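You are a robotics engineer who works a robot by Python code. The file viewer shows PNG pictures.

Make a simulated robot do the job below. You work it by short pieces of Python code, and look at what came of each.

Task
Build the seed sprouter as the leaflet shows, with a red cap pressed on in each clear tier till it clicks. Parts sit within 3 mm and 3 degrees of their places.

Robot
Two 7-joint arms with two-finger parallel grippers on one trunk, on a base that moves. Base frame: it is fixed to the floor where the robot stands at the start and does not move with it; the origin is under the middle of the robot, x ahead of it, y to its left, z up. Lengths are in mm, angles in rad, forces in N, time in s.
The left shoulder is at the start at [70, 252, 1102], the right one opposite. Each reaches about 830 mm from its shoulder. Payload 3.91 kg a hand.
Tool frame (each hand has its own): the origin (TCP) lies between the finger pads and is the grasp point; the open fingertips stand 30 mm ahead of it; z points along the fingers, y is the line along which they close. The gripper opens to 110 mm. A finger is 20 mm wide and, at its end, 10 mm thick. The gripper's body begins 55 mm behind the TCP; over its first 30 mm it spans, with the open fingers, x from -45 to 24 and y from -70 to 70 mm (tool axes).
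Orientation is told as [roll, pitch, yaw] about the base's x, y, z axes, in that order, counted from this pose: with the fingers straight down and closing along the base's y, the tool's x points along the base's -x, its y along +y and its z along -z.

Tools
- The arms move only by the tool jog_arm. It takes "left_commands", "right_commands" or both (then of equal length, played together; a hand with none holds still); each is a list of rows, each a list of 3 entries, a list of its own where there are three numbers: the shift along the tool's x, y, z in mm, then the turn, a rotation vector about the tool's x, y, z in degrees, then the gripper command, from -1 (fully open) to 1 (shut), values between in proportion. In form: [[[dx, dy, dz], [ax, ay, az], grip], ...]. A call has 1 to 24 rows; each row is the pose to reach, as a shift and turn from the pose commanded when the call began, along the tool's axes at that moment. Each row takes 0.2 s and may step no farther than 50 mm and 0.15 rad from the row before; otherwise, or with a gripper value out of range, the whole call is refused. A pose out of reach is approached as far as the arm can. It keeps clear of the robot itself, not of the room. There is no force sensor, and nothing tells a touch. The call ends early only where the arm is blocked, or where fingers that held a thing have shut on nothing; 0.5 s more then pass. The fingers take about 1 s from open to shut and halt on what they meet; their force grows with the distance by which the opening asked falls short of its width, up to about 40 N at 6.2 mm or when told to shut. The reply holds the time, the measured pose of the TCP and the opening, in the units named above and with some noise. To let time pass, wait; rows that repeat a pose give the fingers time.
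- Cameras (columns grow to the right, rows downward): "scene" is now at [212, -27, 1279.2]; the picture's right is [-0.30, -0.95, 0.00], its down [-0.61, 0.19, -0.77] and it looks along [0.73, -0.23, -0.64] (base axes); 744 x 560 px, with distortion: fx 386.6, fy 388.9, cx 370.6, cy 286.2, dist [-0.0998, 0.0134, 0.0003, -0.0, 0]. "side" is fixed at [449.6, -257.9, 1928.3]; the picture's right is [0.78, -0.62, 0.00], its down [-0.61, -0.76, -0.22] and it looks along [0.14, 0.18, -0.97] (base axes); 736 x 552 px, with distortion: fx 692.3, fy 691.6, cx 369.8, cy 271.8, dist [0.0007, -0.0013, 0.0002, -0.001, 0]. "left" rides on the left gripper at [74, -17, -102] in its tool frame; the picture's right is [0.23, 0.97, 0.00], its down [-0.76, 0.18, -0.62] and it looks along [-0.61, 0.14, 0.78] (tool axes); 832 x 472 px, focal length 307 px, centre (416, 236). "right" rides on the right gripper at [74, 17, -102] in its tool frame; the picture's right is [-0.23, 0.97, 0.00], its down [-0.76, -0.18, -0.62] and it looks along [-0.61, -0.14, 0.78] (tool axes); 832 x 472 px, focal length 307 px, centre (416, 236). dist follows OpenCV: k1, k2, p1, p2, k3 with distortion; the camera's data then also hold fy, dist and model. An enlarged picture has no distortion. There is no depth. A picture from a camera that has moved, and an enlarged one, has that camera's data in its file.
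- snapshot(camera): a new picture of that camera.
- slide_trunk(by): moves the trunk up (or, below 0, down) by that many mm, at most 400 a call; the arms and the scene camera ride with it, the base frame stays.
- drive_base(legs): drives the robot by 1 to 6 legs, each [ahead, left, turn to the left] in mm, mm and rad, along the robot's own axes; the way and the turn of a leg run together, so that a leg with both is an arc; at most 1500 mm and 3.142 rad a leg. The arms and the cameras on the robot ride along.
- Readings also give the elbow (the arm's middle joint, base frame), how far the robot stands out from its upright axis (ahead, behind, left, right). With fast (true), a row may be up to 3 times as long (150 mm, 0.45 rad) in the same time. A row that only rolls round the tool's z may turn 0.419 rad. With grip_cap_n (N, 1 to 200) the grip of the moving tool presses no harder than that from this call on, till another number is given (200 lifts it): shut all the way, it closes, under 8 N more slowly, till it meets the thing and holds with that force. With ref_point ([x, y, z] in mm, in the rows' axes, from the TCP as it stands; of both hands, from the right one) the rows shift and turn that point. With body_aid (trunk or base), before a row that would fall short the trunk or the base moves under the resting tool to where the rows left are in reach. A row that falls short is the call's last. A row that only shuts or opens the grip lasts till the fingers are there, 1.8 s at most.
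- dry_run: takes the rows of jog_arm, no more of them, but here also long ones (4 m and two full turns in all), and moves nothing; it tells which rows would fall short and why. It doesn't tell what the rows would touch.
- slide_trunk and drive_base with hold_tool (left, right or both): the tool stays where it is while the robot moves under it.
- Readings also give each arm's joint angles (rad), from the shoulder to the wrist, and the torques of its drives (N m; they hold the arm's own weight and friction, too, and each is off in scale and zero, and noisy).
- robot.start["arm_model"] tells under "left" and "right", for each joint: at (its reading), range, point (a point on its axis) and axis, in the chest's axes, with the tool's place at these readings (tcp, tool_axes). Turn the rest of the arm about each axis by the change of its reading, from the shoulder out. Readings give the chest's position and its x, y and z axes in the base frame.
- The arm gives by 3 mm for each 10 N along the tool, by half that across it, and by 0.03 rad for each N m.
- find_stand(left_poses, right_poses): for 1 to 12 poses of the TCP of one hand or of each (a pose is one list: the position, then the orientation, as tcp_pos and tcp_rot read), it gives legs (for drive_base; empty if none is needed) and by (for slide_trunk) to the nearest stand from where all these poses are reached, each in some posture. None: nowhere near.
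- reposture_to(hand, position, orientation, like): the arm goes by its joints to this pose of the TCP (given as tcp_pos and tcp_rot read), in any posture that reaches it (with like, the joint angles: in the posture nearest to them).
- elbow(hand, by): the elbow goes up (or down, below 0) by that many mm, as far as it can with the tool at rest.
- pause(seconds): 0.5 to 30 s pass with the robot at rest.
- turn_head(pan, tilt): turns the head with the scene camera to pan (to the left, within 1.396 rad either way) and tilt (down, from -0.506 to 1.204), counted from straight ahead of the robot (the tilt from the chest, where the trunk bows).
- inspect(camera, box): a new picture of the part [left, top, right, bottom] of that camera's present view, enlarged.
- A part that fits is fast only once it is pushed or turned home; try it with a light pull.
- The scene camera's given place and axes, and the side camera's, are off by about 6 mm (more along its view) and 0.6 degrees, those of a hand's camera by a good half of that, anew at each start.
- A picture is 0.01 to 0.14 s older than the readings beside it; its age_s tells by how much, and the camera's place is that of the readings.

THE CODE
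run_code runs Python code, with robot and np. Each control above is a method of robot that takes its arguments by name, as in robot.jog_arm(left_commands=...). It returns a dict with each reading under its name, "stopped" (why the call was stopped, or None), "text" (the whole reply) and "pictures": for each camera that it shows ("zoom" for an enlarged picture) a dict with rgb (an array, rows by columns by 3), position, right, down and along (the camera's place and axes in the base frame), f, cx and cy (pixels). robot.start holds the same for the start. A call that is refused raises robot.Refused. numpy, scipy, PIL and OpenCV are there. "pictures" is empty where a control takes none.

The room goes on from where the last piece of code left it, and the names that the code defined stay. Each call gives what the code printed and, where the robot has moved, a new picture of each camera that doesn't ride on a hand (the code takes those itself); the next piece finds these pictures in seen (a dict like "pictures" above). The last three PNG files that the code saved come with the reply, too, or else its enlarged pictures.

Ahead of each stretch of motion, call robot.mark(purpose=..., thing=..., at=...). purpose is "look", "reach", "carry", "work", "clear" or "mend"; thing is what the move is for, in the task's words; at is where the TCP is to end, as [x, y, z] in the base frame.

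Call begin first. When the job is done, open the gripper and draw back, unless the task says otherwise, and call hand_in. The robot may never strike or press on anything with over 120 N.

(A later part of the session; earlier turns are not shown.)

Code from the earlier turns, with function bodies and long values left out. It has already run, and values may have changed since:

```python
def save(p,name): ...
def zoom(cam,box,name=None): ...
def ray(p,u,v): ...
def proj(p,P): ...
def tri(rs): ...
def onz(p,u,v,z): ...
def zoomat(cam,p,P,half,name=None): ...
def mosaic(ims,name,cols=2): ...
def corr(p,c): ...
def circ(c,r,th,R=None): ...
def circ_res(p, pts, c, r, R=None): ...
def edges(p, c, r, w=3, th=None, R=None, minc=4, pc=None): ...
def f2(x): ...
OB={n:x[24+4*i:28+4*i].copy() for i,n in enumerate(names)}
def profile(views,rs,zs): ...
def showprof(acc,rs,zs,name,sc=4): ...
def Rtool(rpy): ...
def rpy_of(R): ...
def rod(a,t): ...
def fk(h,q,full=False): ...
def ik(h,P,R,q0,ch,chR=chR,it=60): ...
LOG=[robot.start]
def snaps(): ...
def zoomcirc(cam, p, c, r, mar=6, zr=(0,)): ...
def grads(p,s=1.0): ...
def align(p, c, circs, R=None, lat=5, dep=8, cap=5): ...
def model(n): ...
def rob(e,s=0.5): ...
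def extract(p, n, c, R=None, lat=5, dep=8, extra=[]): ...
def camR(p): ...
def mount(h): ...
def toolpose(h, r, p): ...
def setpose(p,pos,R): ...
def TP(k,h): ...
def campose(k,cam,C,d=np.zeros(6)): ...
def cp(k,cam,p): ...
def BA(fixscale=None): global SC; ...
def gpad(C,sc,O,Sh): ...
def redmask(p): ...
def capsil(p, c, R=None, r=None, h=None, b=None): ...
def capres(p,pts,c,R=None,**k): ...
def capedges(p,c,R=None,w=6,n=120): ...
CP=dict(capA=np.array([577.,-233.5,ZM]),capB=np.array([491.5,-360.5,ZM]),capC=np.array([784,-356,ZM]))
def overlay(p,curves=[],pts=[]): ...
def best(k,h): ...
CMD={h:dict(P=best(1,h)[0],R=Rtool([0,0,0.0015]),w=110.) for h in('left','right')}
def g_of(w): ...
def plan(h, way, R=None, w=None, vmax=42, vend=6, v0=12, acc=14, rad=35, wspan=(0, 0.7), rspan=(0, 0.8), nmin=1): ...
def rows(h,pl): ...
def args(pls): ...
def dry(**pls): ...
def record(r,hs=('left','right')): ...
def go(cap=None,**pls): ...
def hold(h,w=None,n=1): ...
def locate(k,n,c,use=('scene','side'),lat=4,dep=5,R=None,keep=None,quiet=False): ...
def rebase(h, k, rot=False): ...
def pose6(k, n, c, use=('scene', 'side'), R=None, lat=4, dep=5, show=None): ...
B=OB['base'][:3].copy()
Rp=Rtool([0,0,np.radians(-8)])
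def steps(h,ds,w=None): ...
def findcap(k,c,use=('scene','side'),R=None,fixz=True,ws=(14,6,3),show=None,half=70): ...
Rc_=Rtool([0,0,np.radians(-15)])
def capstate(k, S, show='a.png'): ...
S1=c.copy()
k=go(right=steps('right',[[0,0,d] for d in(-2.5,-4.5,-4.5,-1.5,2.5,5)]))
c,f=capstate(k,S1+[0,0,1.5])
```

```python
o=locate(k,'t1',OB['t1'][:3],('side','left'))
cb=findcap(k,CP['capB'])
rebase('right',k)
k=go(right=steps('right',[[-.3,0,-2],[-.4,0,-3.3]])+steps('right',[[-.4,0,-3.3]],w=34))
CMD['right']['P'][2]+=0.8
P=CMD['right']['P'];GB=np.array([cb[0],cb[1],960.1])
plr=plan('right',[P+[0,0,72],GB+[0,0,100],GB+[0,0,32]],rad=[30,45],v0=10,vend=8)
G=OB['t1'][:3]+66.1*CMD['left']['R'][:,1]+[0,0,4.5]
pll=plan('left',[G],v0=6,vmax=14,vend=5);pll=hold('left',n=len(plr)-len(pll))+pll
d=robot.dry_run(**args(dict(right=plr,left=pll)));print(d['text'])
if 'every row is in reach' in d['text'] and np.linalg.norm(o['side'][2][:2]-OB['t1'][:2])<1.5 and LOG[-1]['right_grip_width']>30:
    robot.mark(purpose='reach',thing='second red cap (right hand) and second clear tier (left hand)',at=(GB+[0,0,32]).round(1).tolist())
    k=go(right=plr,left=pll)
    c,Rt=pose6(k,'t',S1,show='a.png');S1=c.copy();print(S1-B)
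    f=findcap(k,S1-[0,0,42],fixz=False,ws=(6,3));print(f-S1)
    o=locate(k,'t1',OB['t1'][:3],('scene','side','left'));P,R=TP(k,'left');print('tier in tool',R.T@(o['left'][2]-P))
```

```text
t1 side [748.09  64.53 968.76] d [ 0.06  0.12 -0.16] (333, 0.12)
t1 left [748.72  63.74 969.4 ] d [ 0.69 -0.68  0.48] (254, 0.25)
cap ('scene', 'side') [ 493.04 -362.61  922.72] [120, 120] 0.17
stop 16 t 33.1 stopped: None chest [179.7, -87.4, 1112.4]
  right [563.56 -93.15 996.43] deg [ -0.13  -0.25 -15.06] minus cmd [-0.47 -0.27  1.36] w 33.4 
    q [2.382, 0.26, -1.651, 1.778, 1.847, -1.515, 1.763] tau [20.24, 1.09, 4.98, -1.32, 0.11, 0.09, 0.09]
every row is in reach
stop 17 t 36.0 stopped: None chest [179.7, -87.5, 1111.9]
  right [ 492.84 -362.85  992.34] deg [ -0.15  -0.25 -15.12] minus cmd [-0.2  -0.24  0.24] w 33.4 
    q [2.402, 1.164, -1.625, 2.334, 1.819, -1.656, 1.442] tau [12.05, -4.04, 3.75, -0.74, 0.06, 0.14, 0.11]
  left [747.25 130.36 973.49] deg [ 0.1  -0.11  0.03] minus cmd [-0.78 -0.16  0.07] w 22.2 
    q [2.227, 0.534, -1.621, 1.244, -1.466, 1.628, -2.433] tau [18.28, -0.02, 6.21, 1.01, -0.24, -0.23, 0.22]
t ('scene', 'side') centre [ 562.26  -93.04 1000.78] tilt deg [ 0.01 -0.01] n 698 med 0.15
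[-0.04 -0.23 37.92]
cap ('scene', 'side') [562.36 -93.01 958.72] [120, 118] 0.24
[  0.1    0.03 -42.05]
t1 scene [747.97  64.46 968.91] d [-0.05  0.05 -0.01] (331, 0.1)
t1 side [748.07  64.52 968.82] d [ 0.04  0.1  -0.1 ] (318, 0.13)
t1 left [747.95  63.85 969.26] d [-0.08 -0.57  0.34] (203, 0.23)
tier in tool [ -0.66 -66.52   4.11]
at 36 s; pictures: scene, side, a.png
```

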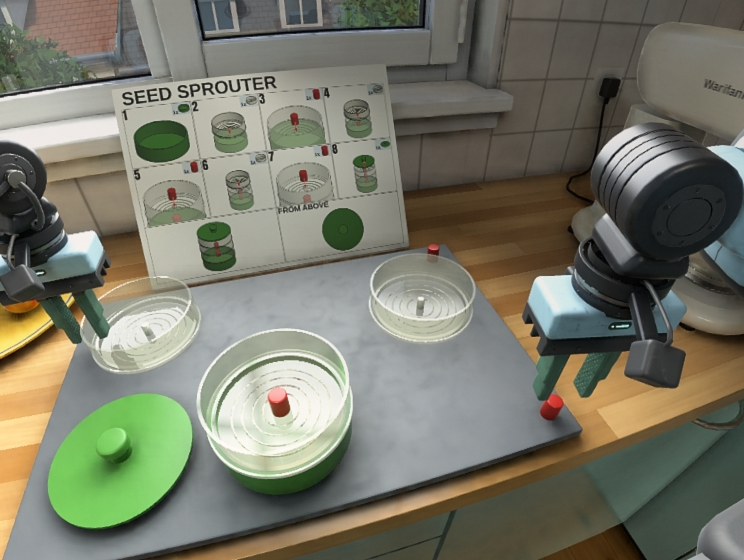

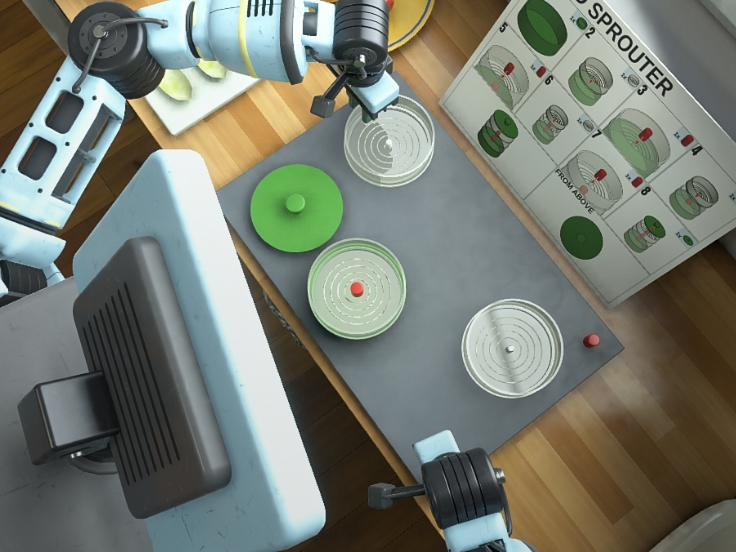

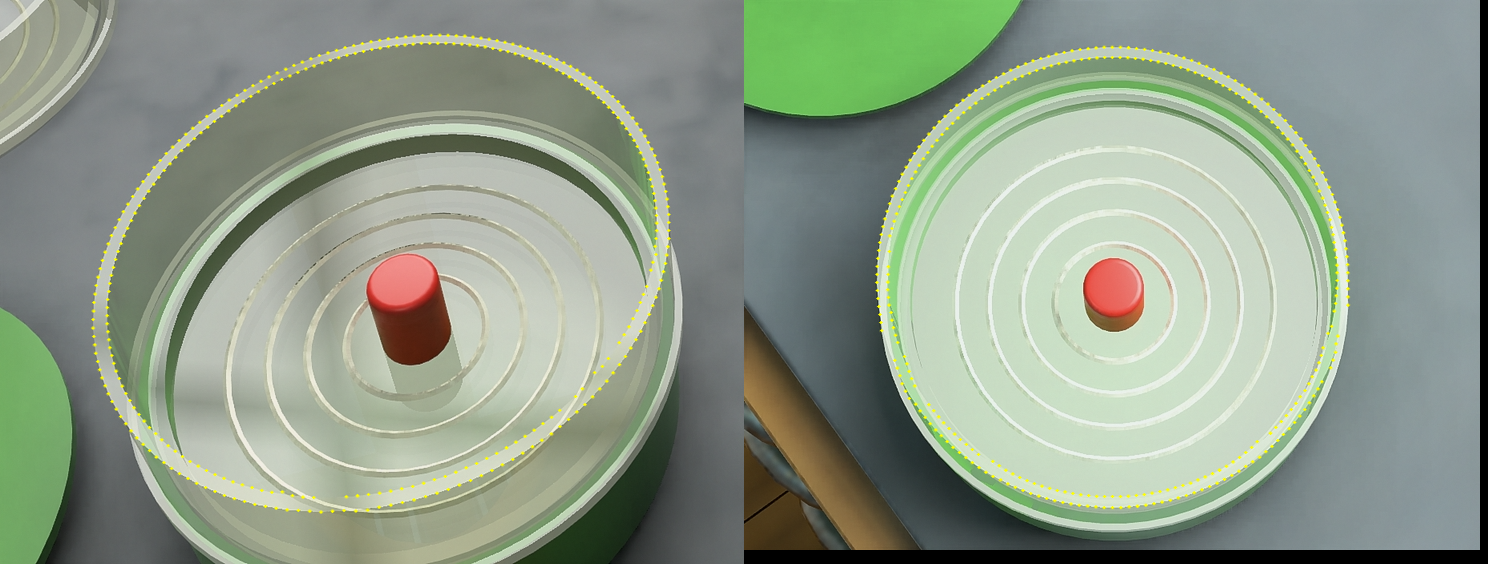

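```python
robot.mark(purpose='reach',thing='second clear tier',at=CMD['left']['P'].round(1).tolist())
k=go(left=hold('left',w=0))
c,Rt=pose6(k,'t',OB['t1'][:3])
c2,Rt2=pose6(k,'t',c,('left',));P,R=TP(k,'left');inh=R.T@(c2-P);print(inh)
if 1<LOG[-1]['left_grip_width']<5 and np.linalg.norm(inh-[0,-66,4.5])<6:
    CMD['left']['P']=c-CMD['left']['R']@inh
    T=S1+[0,0,38+8+7]-Rp@inh;P=CMD['left']['P']
    robot.mark(purpose='carry',thing='second clear tier onto the first',at=(T-[0,0,15]).round(1).tolist())
    k=go(left=plan('left',[[P[0]-5,P[1]-5,T[2]+20],T+[0,0,20],T],R=Rp,rad=[65,22],v0=8,vmax=38,vend=5,rspan=(.15,.85)))
    c,Rt=pose6(k,'t',S1+[0,0,53],show='a.png')
    o=locate(k,'t',S1,('scene',),lat=2,dep=2);o=locate(k,'base',B,('scene',),lat=2,dep=2)
    print('spigot foot minus rim centre',c+Rt@[0,0,-46]-S1)
```

```text
stop 18 t 36.5 stopped: None chest [179.8, -87.5, 1111.9]
  left [747.35 130.34 973.29] deg [ 0.06 -0.12  0.05] minus cmd [-0.68 -0.18 -0.13] w 2.9 
    q [2.227, 0.534, -1.621, 1.244, -1.466, 1.628, -2.433] tau [18.87, -0.58, 6.2, 0.94, -0.11, -0.1, 0.25]
t ('scene', 'side') centre [747.39  64.97 968.85] tilt deg [0.02 0.  ] n 635 med 0.11
t ('left',) centre [747.36  64.32 969.34] tilt deg [ 0.05 -0.02] n 178 med 0.31
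[  0.06 -66.02   3.88]
stop 19 t 39.3 stopped: None chest [179.7, -87.4, 1112.4]
  left [ 571.12  -27.37 1059.4 ] deg [ 0.01  0.23 -7.72] minus cmd [-0.38  0.3   1.75] w 3.0 
    q [2.414, 0.408, -1.517, 1.796, -1.23, 1.681, -1.864] tau [14.88, 0.52, 6.69, -0.35, -0.26, -0.34, 0.27]
t ('scene', 'side') centre [ 561.55  -92.82 1054.72] tilt deg [0.05 0.36] n 607 med 0.15
t scene [ 562.24  -92.97 1000.81] d [-0.02  0.07  0.04] (328, 0.14)
base scene [562.27 -92.99 966.77] d [-0.03 -0.19  3.91] (333, 0.14)
spigot foot minus rim centre [-1.    0.26  7.94]
at 39 s; pictures: scene, side, a.png
```

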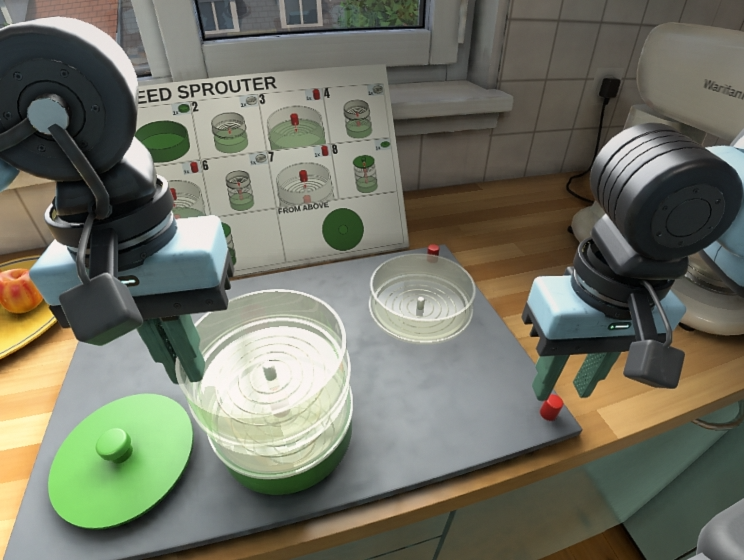

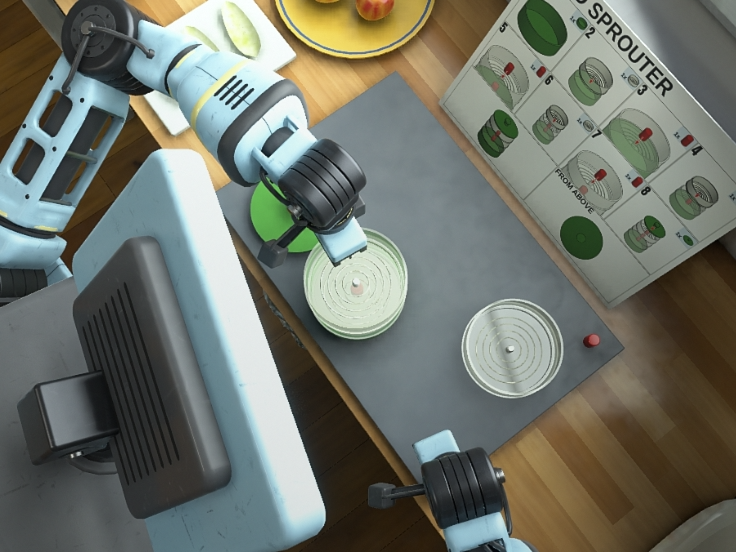

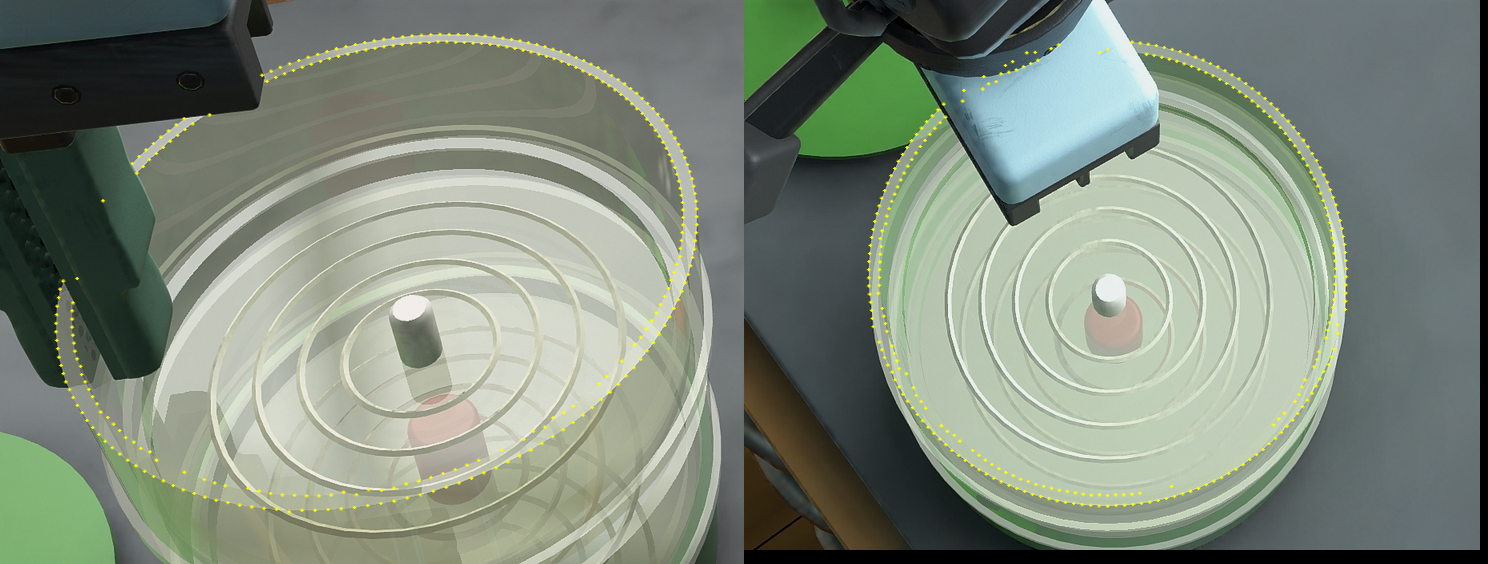

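```python
k=go(left=steps('left',[[.65,-.25,-d] for d in(3,7,11,14.5,16.6)]))
c,Rt=pose6(k,'t',S1+[0,0,38],lat=2.5,dep=3,show='a.png');print(c-S1);S2=c.copy()
cb=findcap(k,cb,('scene','right'))
o=locate(k,'lid',OB['lid'][:3],('scene',))
```

```text
stop 20 t 40.6 stopped: None chest [179.5, -87.4, 1112.5]
  left [ 572.59  -27.32 1043.17] deg [-0.1   0.03 -7.78] minus cmd [0.44 0.6  2.11] w 3.0 
    q [2.388, 0.414, -1.531, 1.813, -1.264, 1.656, -1.859] tau [14.59, 0.42, 6.07, 0.03, -0.07, -0.17, 0.29]
t ('scene', 'side') centre [ 563.12  -93.22 1038.96] tilt deg [-0.11  0.13] n 610 med 0.14
[ 0.85 -0.18 38.19]
cap ('scene', 'right') [ 492.33 -361.62  923.69] [108, 120] 0.49
lid scene [572.84  69.78 935.  ] d [-0.07 -0.01 -0.02] (180, 0.07)
at 41 s; pictures: scene, side, a.png
```

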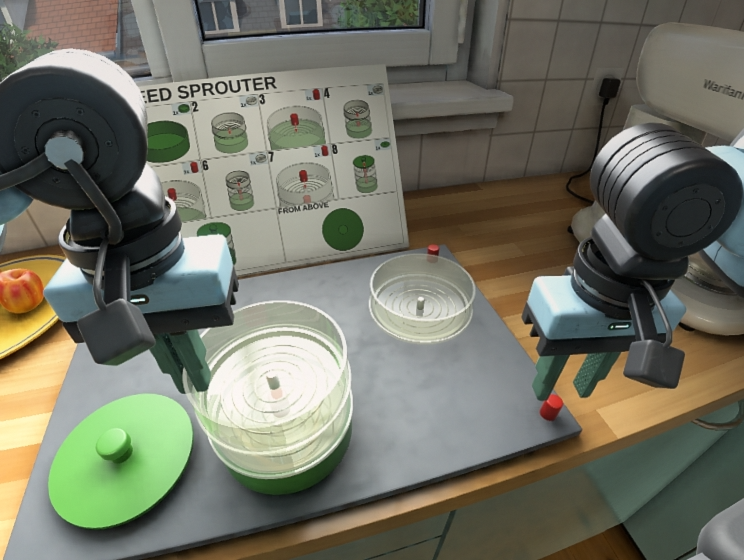

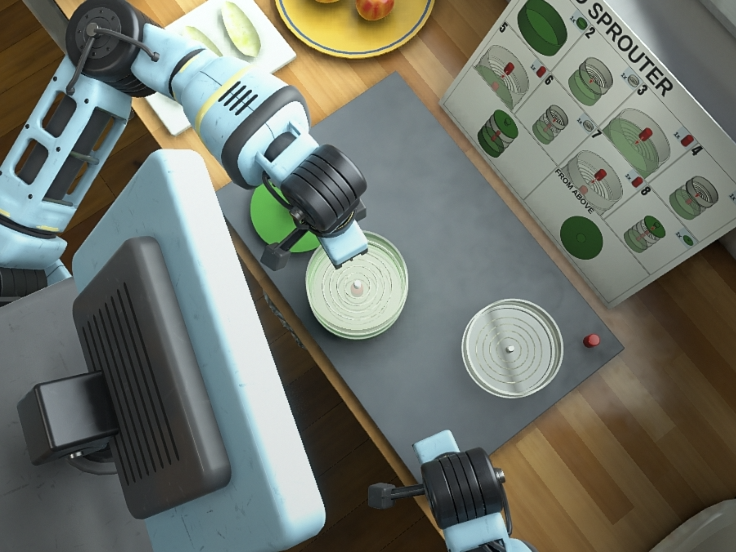

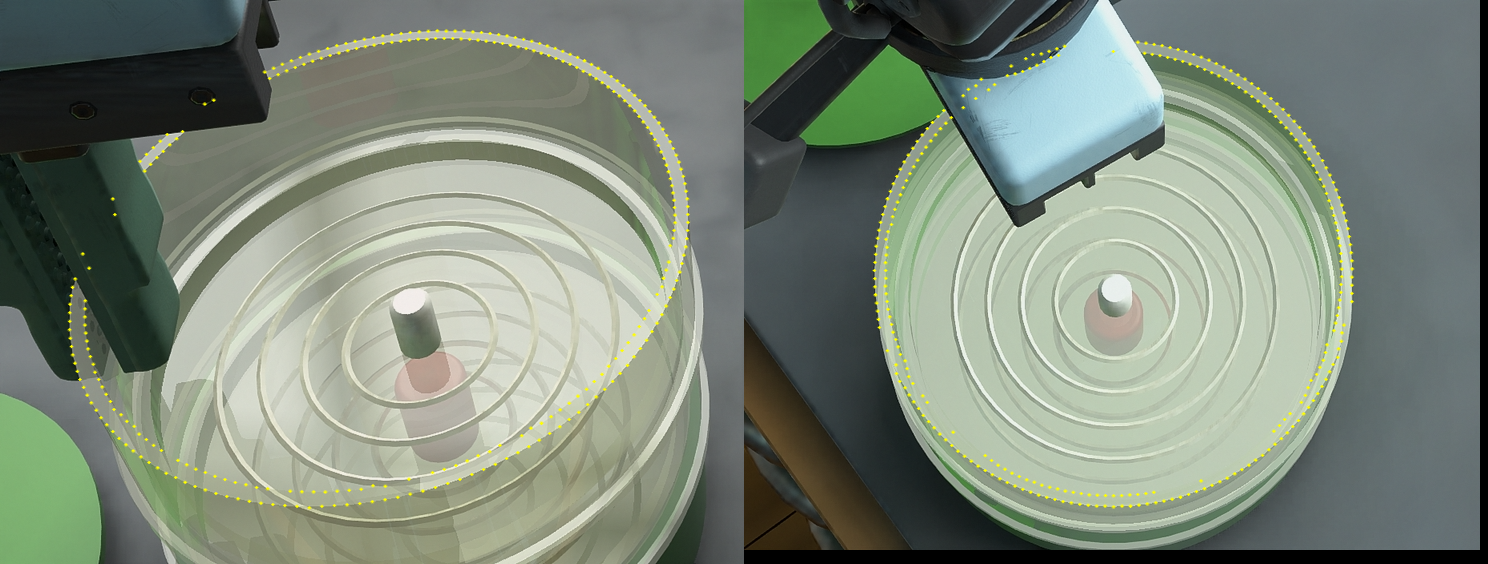

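```python
CMD['left']['P']=c-CMD['left']['R']@inh
robot.mark(purpose='clear',thing='second clear tier',at=(CMD['left']['P']+[0,0,50]).round(1).tolist())
k=go(left=hold('left',w=22))
P=CMD['left']['P'];GL=OB['lid'][:3]+[0,0,35]
pll=plan('left',[P+[0,0,55],[GL[0],GL[1],P[2]+42],GL+[0,0,40]],w=46,rad=[24,50],v0=10,vmax=32,vend=7,wspan=(.35,.8))
plr=plan('right',[GB+[-.4,0,0]],v0=6,vmax=12,vend=4);plr=hold('right',n=len(pll)-len(plr))+plr
test=plr+[(GB+[0,0,140],Rc_,17),(S2+[0,0,64],Rc_,17),(S2+[0,0,-5],Rc_,17),(S2+[0,0,105],Rc_,17)]
d=robot.dry_run(**args(dict(right=test,left=pll)));print(d['text'])
if 'every row is in reach' in d['text']:
    robot.mark(purpose='reach',thing='second red cap (right hand) and lid (left hand)',at=GB.round(1).tolist())
    k=go(right=plr,left=pll)
    c,Rt=pose6(k,'t',S2,lat=2,dep=2);S2=c.copy();print(S2-S1)
    cs=findcap(k,[493.04,-362.6,922.7],('scene',));cr=findcap(k,[493.04,-362.6,922.7],('right',),show='a.png',fixz=False)
    P,R=TP(k,'right');print('cap foot in tool',R.T@(cr-P))
```

```text
stop 21 t 41.1 stopped: None chest [179.6, -87.5, 1112.4]
  left [ 572.13  -28.26 1041.7 ] deg [-0.04 -0.01 -7.75] minus cmd [-0.22 -0.41 -1.14] w 22.2 
    q [2.386, 0.414, -1.531, 1.817, -1.265, 1.655, -1.857] tau [14.7, 0.53, 6.52, -0.61, -0.08, -0.1, 0.22]
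every row is in reach
stop 22 t 43.3 stopped: None chest [179.7, -87.5, 1112.1]
  right [ 493.06 -362.62  961.25] deg [ -0.17  -0.2  -15.05] minus cmd [ 0.42 -0.    1.15] w 33.4 
    q [2.33, 1.175, -1.66, 2.356, 1.728, -1.602, 1.445] tau [12.59, -1.97, 3.78, -0.04, 0.08, 0.1, 0.07]
  left [ 571.34   68.19 1008.43] deg [ 0.18 -0.32 -7.91] minus cmd [-1.57 -1.6  -1.59] w 45.3 
    q [2.328, 0.7, -1.559, 1.995, -1.339, 1.648, -1.976] tau [13.28, -0.75, 6.28, 0.56, -0.25, -0.27, 0.24]
t ('scene', 'side') centre [ 562.97  -93.28 1038.87] tilt deg [-0.    0.03] n 688 med 0.14
[ 0.71 -0.24 38.1 ]
cap ('scene',) [ 493.01 -362.59  922.7 ] [86] 0.24
cap ('right',) [ 492.42 -361.16  923.68] [106] 0.25
cap foot in tool [ 1.13  1.35 37.56]
at 43 s; pictures: scene, side, a.png
```

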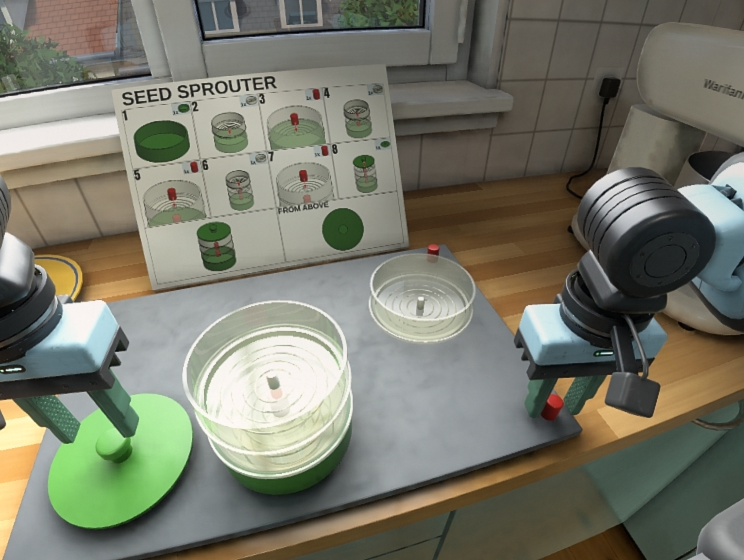

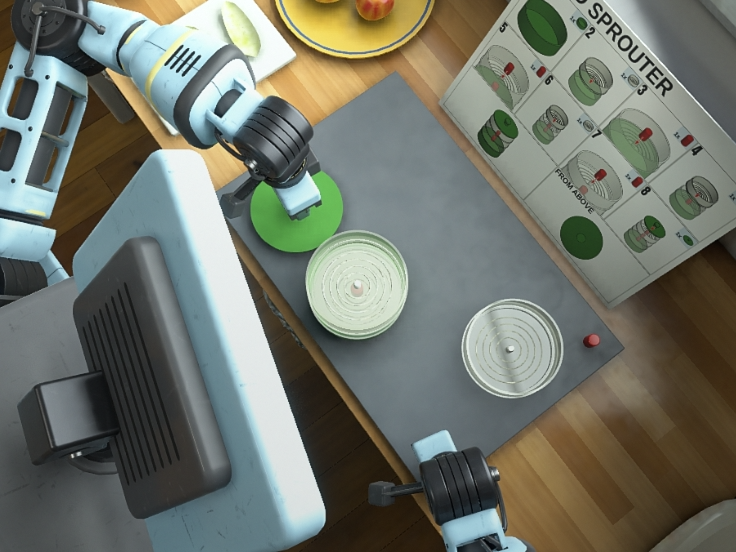

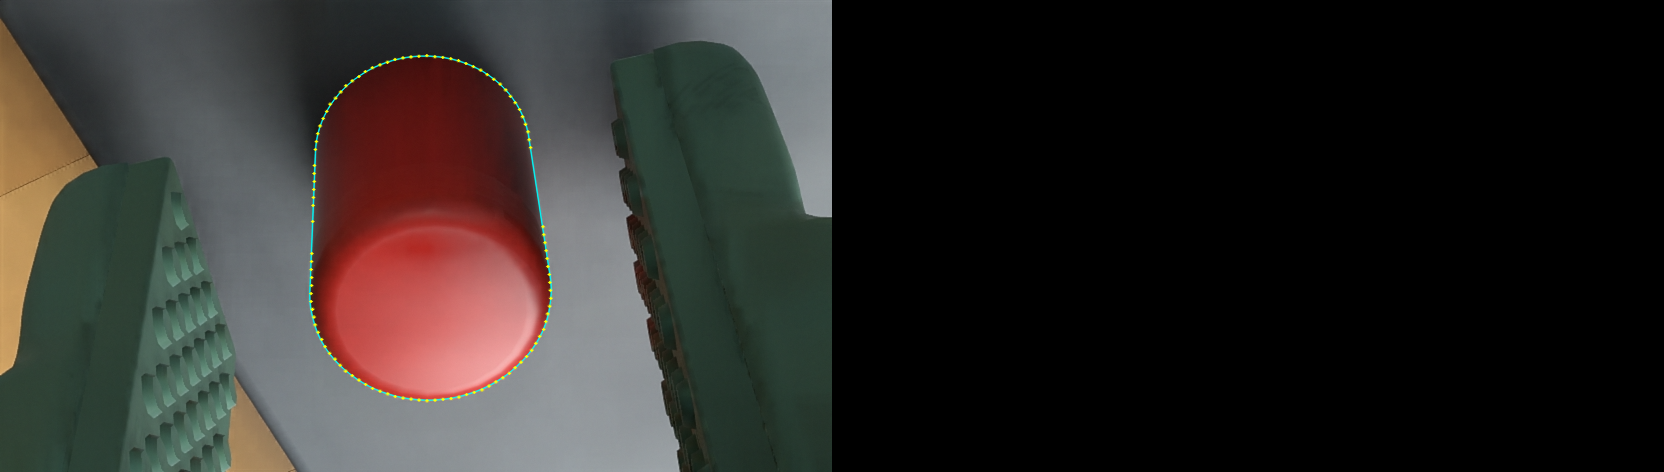

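```python
dd=Rc_@np.array([0.6,1.25,0])
k=go(right=steps('right',[dd],w=30)+steps('right',[dd],w=0))
cs=findcap(k,cs,('scene',),ws=(6,3));P,R=TP(k,'right');cr=findcap(k,P+R@[0.5,0,37.5],('right',),fixz=True);capin=R.T@(cr-P);print(capin)
if 15<LOG[-1]['right_grip_width']<19:
    CMD['right']['P']=np.array([cs[0],cs[1],922.7])-Rc_@capin
    P=CMD['right']['P'];T=S2+[0,0,-26+4]-Rc_@capin+[0.6,-0.5,0];zt=S2[2]+37.5+26
    robot.mark(purpose='carry',thing='second red cap onto the stub of the second tier',at=(T-[0,0,20]).round(1).tolist())
    k=go(right=plan('right',[[P[0]+3,P[1]+12,zt],[T[0],T[1],zt],T],rad=[110,35],v0=8,vmax=40,vend=5))
    c,f=capstate(k,S2)
```

```text
stop 23 t 44.0 stopped: None chest [179.7, -87.5, 1112.0]
  right [ 493.24 -362.79  960.93] deg [ -0.16  -0.24 -15.09] minus cmd [ 0.86 -1.54  0.83] w 16.6 
    q [2.33, 1.171, -1.66, 2.36, 1.728, -1.602, 1.45] tau [13.09, -2.11, 3.8, -0.31, 0.1, 0.07, 0.09]
cap ('scene',) [ 492.93 -362.83  922.7 ] [64] 0.21
cap ('right',) [ 493.26 -362.82  923.42] [71] 0.24
[ 0.13  0.08 37.51]
stop 24 t 47.0 stopped: None chest [179.6, -87.4, 1112.6]
  right [ 563.75  -92.56 1055.06] deg [ -0.07   0.24 -15.1 ] minus cmd [0.07 1.33 0.67] w 16.6 
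    q [2.482, 0.253, -1.6, 1.709, 1.962, -1.588, 1.719] tau [20.1, 2.43, 4.39, -1.39, 0.09, 0.1, 0.04]
t ('scene', 'side') centre [ 562.96  -93.27 1038.85] tilt deg [0.01 0.04] n 441 med 0.16
t right [ 562.8   -93.38 1039.11] d [-0.16 -0.11  0.26] (269, 0.17)
TCP [ 563.91  -92.45 1054.8 ] minus cmd [0.23 1.44 0.42] | foot by grip, from floor centre [ 0.68  0.93 20.44]
cap ('right', 'scene') [ 563.71  -92.42 1017.29] [63, 61] 0.31
foot seen, from floor centre [ 0.75  0.85 20.44] in tool [ 0.05  0.02 37.51] | tier moved [-0.01  0.01 -0.02]
at 47 s; pictures: scene, side, a.png
```

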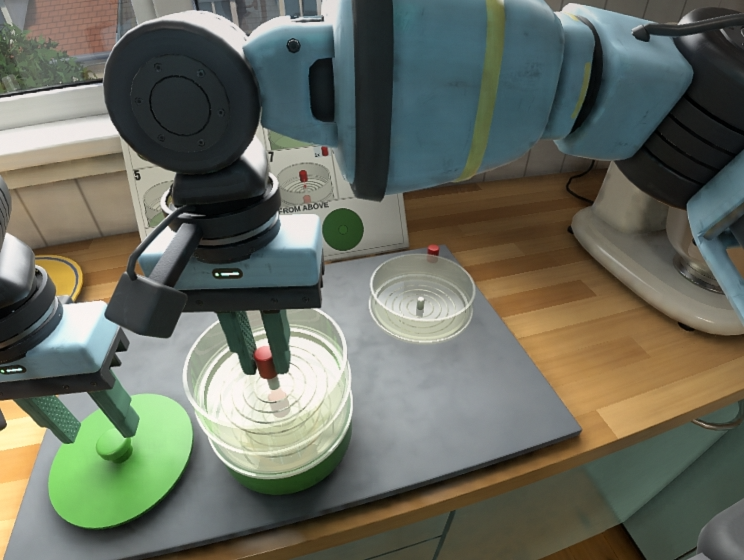

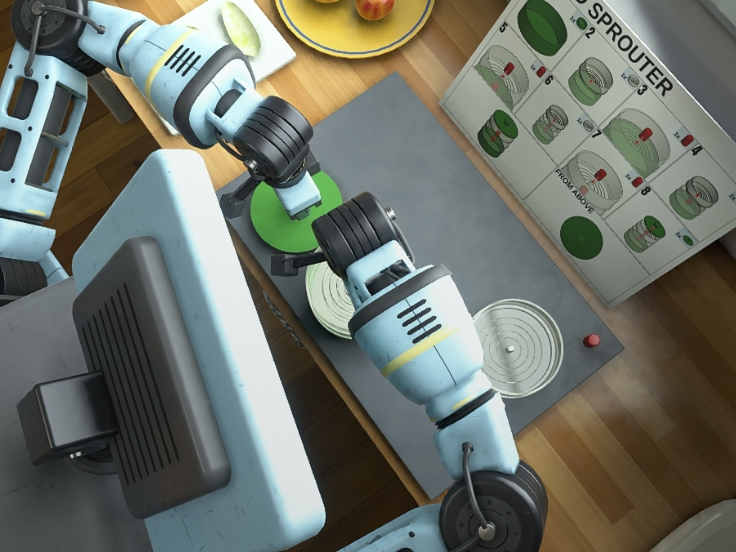

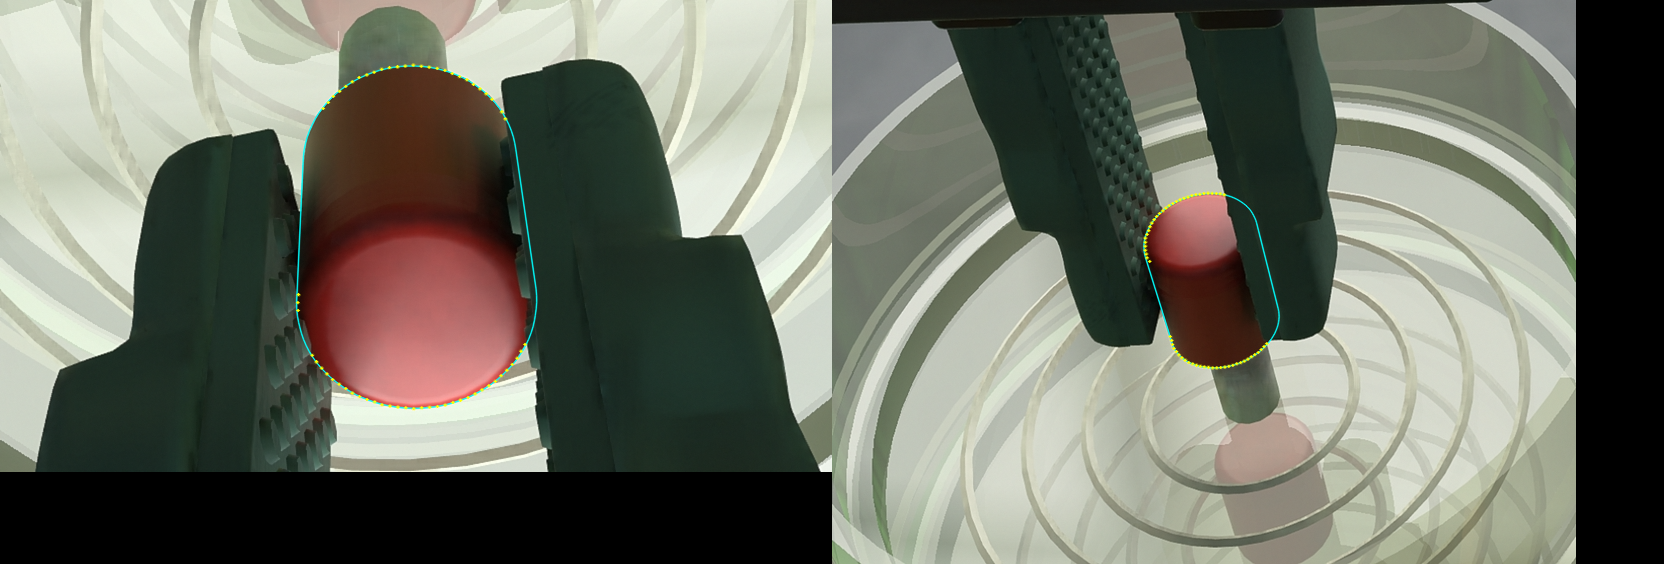

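```python
k=go(right=steps('right',[[-.6,-.6,-1],[-.9,-.85,-3]]))
c,f=capstate(k,S2)
e=f-c+[0,0,42]
if np.linalg.norm(e[:2])<0.55:
    robot.mark(purpose='work',thing='second red cap: press on till it clicks',at=(best(k,'right')[0]-[0,0,e[2]]).round(1).tolist())
    ds=np.r_[np.linspace(3,e[2],6),e[2]+3,e[2]+6.5]
    k=go(right=steps('right',[[-e[0]-0.7*min(1,d/17),-e[1],-d] for d in ds]))
    c,f=capstate(k,S2)
```

```text
stop 25 t 47.7 stopped: None chest [179.7, -87.4, 1112.6]
  right [ 562.19  -92.61 1052.05] deg [ -0.15   0.18 -15.06] minus cmd [-0.59  2.13  0.67] w 16.6 
    q [2.477, 0.255, -1.602, 1.721, 1.957, -1.583, 1.726] tau [20.0, 3.1, 4.31, -1.33, 0.08, 0.09, 0.09]
t ('scene', 'side') centre [ 562.96  -93.27 1038.85] tilt deg [0.   0.01] n 444 med 0.17
t right [ 562.68  -92.88 1039.89] d [-0.28  0.39  1.03] (260, 0.17)
TCP [ 562.47  -93.   1051.02] minus cmd [-0.31  1.74 -0.36] | foot by grip, from floor centre [-0.74  0.32 16.66]
cap ('right', 'scene') [ 562.31  -93.02 1013.5 ] [65, 61] 0.24
foot seen, from floor centre [-0.65  0.24 16.65] in tool [ 0.03  0.03 37.52] | tier moved [-0.01  0.01 -0.02]
at 48 s; pictures: scene, side, a.png
```

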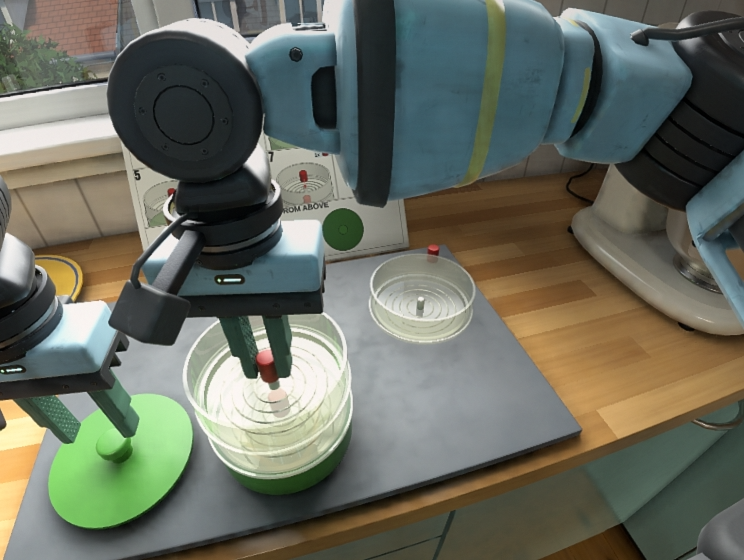

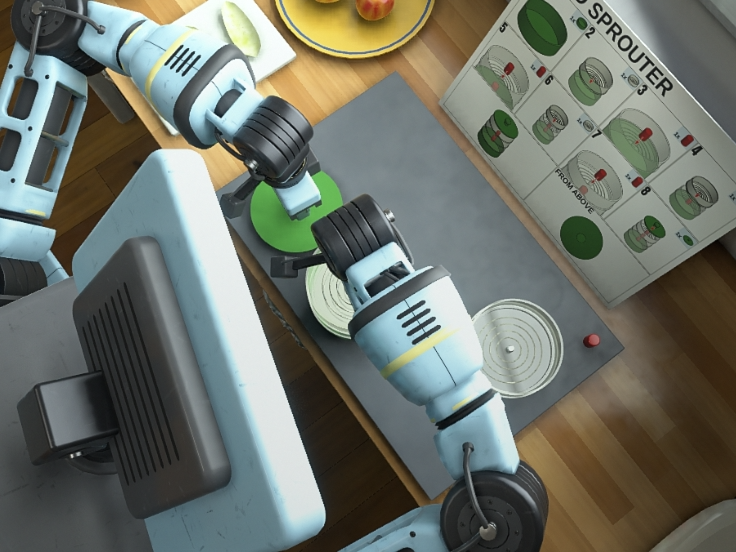

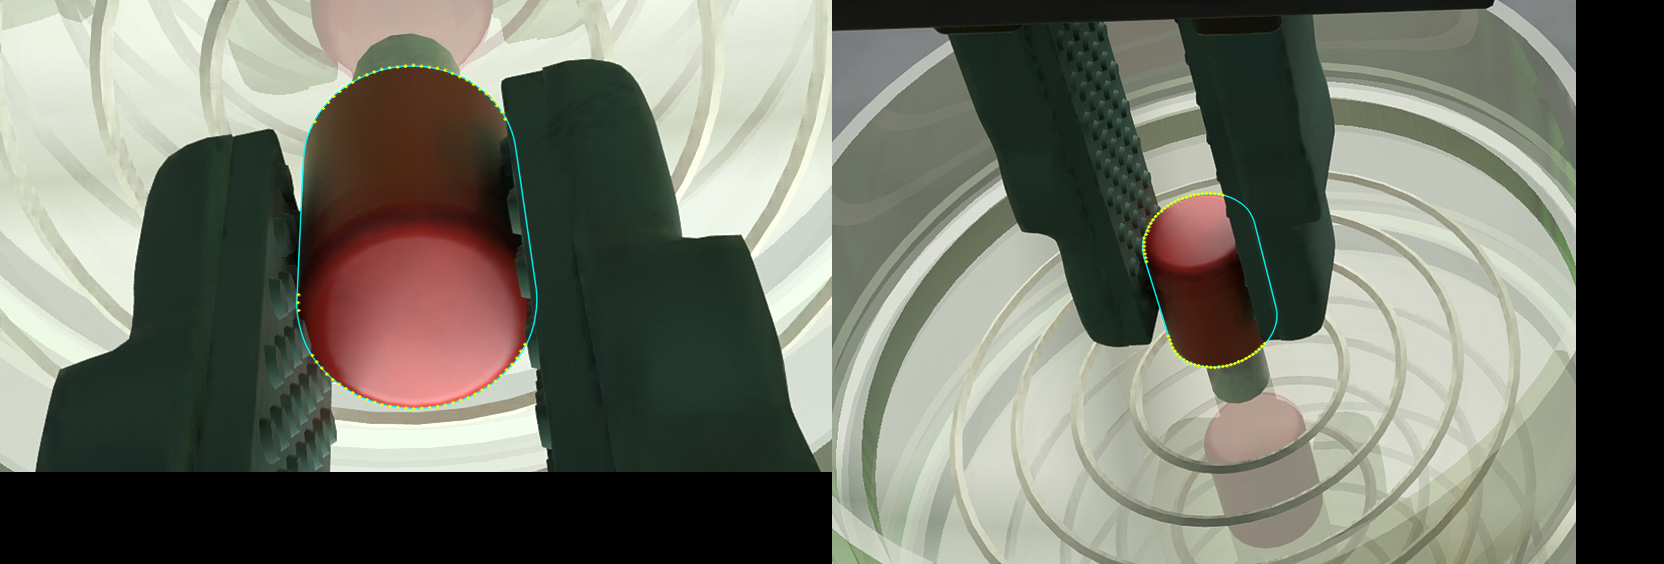

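```python
robot.mark(purpose='work',thing='second red cap: press on till it clicks',at=(best(k,'right')[0]-[0,0,e[2]]).round(1).tolist())
k=go(right=steps('right',[[.2,-.15,-d] for d in(2,5,8,11,14,16.5,18.7)]))
c,f=capstate(k,S2);e=f-c+[0,0,42]
if e[2]<3 and np.linalg.norm(e[:2])<0.7:
    S2=c.copy()
    k=go(right=steps('right',[[0,0,d] for d in(-2.5,-4.5,-4.5,-1.5,2.5,5)]))
    c,f=capstate(k,S2+[0,0,1.5]);print('tier lifted by',c[2]-S2[2])
```

```text
stop 26 t 49.4 stopped: None chest [179.4, -87.4, 1112.7]
  right [ 561.25  -93.73 1034.66] deg [ -0.09  -0.   -15.1 ] minus cmd [-1.73  1.16  1.98] w 16.6 
    q [2.45, 0.262, -1.62, 1.745, 1.925, -1.559, 1.738] tau [16.89, 1.09, 3.49, -0.73, 0.25, 0.12, 0.1]
t ('scene', 'side') centre [ 562.03  -93.83 1038.91] tilt deg [0.02 0.01] n 403 med 0.21
t right [ 561.07  -93.66 1039.3 ] d [-0.96  0.17  0.39] (232, 0.18)
TCP [ 562.21  -93.91 1034.28] minus cmd [-0.77  0.98  1.59] | foot by grip, from floor centre [ 0.05 -0.02 -0.14]
cap ('right', 'scene') [562.11 -93.92 996.82] [36, 38] 0.31
foot seen, from floor centre [ 0.08 -0.09 -0.09] in tool [ 0.09  0.02 37.45] | tier moved [-0.93 -0.55  0.04]
stop 27 t 50.9 stopped: None chest [179.6, -87.4, 1112.6]
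  right [ 561.47  -93.79 1038.85] deg [  0.01   0.24 -15.1 ] minus cmd [-1.51  1.1   1.16] w 16.6 
    q [2.452, 0.262, -1.611, 1.74, 1.93, -1.566, 1.737] tau [21.07, 2.41, 4.83, -1.62, 0.16, -0.02, 0.03]
t ('scene', 'side') centre [ 561.9   -93.93 1042.18] tilt deg [0.14 0.12] n 407 med 0.18
t right [ 561.27  -93.77 1043.48] d [-0.62  0.16  1.29] (233, 0.18)
TCP [ 562.09  -93.96 1037.55] minus cmd [-0.89  0.93 -0.13] | foot by grip, from floor centre [-0.07  0.13 -0.14]
cap ('right', 'scene') [561.94 -93.91 999.99] [37, 42] 0.4
foot seen, from floor centre [ 0.04  0.03 -0.19] in tool [ 0.    0.01 37.56] | tier moved [-0.14 -0.1   1.77]
tier lifted by 3.2733843628143404
at 51 s; pictures: scene, side, a.png
```

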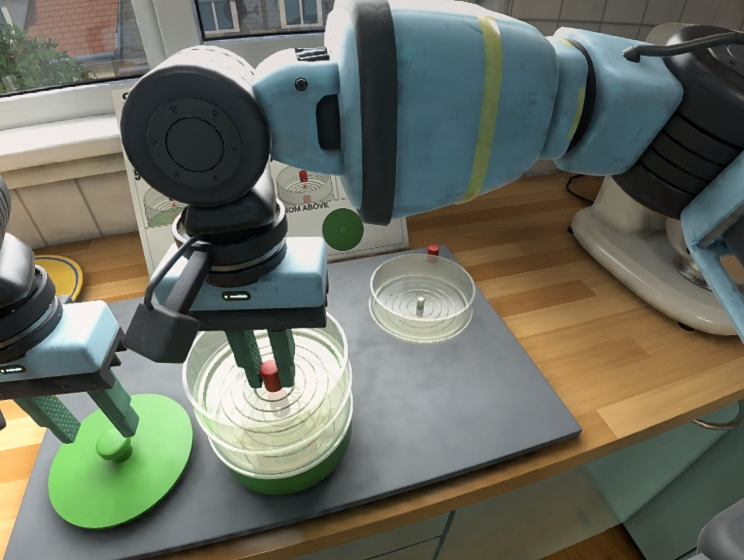

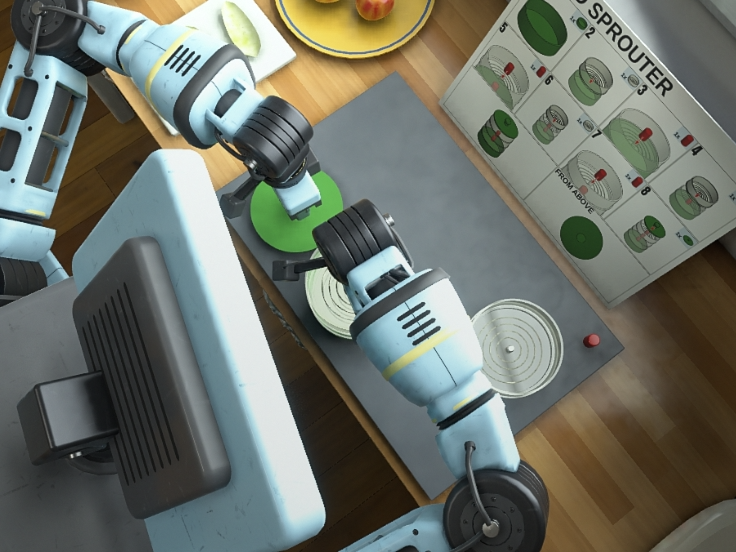

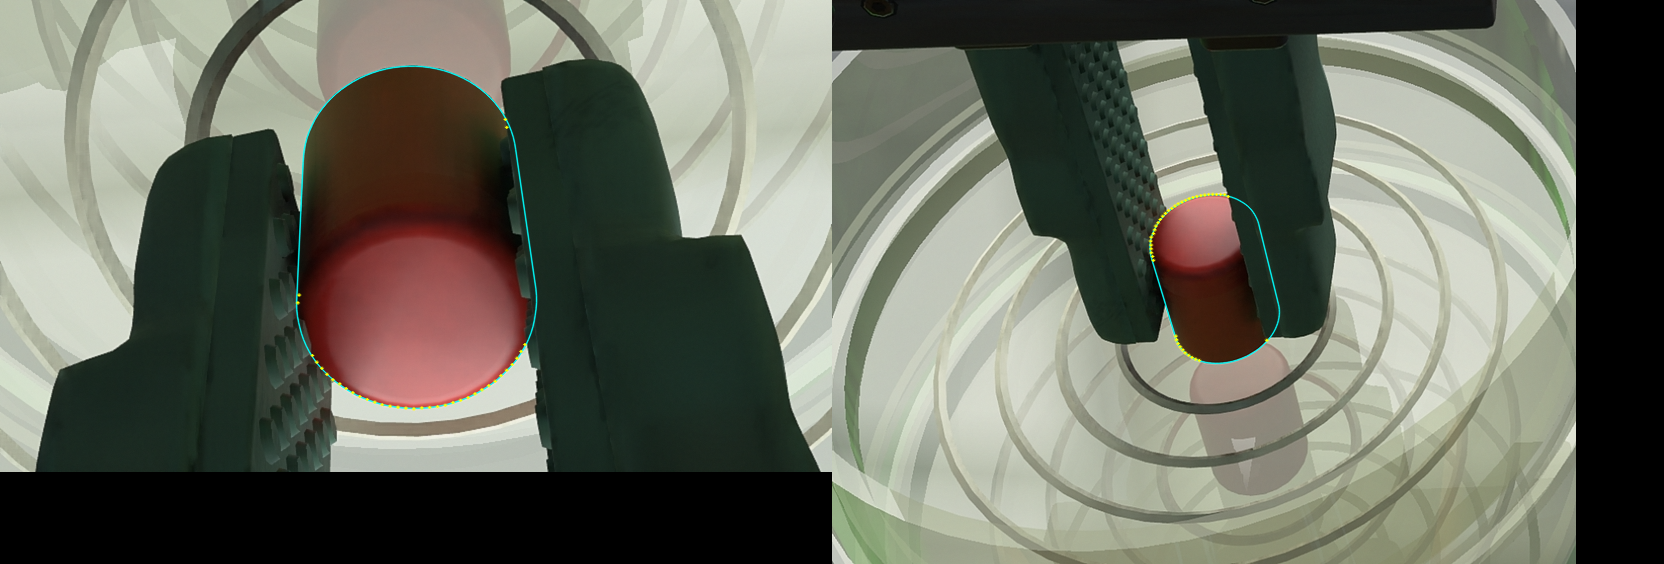

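```python
o=locate(k,'t3',OB['t3'][:3]);T3=o['scene'][2]
rebase('right',k)
k=go(right=steps('right',[[.4,.8,-2],[.5,.9,-4]]))
robot.mark(purpose='clear',thing='second red cap',at=(CMD['right']['P']+[0,0,60]).round(1).tolist())
k=go(right=hold('right',w=32))
CMD['right']['P'][2]+=0.5
P=CMD['right']['P'];Rg=Rtool([0,0,0]);G=T3-66.1*Rg[:,1]+[0,0,4.5]
plr=plan('right',[P+[0,0,72],G+[0,0,112],G+[0,0,42]],R=Rg,w=22,rad=[30,45],v0=10,vend=8,rspan=(.25,.9),wspan=(.4,.7))
d=robot.dry_run(**args(dict(right=plr)));print(d['text'])
if 'every row is in reach' in d['text'] and LOG[-1]['right_grip_width']>28:
    robot.mark(purpose='reach',thing='third clear tier',at=G.round(1).tolist())
    k=go(right=plr)
    c,Rt=pose6(k,'t',S2,lat=2.5,dep=2,show='a.png');S2=c.copy();print(S2-S1)
    f=findcap(k,S2-[0,0,42],fixz=False,ws=(6,3));print(f-S2)
    o=locate(k,'t3',T3,('scene','side','right'));P,R=TP(k,'right');print('tier in tool',R.T@(o['right'][2]-P))
```

```text
t3 scene [ 686.71 -293.61  968.79] d [ 0.12  0.02 -0.11] (360, 0.11)
t3 side [ 686.66 -293.66  968.65] d [ 0.07 -0.03 -0.25] (280, 0.13)
stop 28 t 51.5 stopped: None chest [179.6, -87.4, 1112.6]
  right [ 562.72  -92.46 1034.52] deg [ -0.01   0.12 -15.06] minus cmd [0.13 0.59 0.97] w 16.6 
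    q [2.445, 0.258, -1.614, 1.74, 1.923, -1.56, 1.738] tau [18.96, 2.92, 4.1, -0.96, 0.09, -0.04, 0.13]
stop 29 t 52.1 stopped: None chest [179.6, -87.5, 1112.6]
  right [ 561.7   -92.91 1033.59] deg [  0.02   0.09 -15.09] minus cmd [-0.89  0.15  0.03] w 31.4 
    q [2.445, 0.258, -1.616, 1.742, 1.922, -1.559, 1.738] tau [19.68, 2.14, 4.55, -1.33, 0.15, 0.04, 0.06]
every row is in reach
stop 30 t 55.2 stopped: None chest [179.6, -87.5, 1112.3]
  right [ 687.06 -357.59 1016.53] deg [ 0.22  0.05 -0.28] minus cmd [0.35 2.12 1.25] w 21.4 
    q [2.344, 0.77, -1.644, 1.534, 1.756, -1.681, 0.775] tau [21.07, -1.56, 4.92, -0.3, -0.01, 0.12, 0.12]
t ('scene', 'side') centre [ 562.59  -92.51 1038.82] tilt deg [0.02 0.03] n 685 med 0.17
[ 0.33  0.53 38.05]
cap ('scene', 'side') [562.66 -92.53 996.91] [119, 112] 0.26
[  0.07  -0.02 -41.91]
t3 scene [ 686.65 -293.57  968.77] d [-0.06  0.03 -0.02] (335, 0.1)
t3 side [ 686.6  -293.65  968.82] d [-0.12 -0.04  0.03] (288, 0.18)
t3 right [ 685.57 -292.48  969.82] d [-1.14  1.12  1.03] (251, 0.19)
tier in tool [ 1.78 64.91 46.97]
at 55 s; pictures: scene, side, a.png
```

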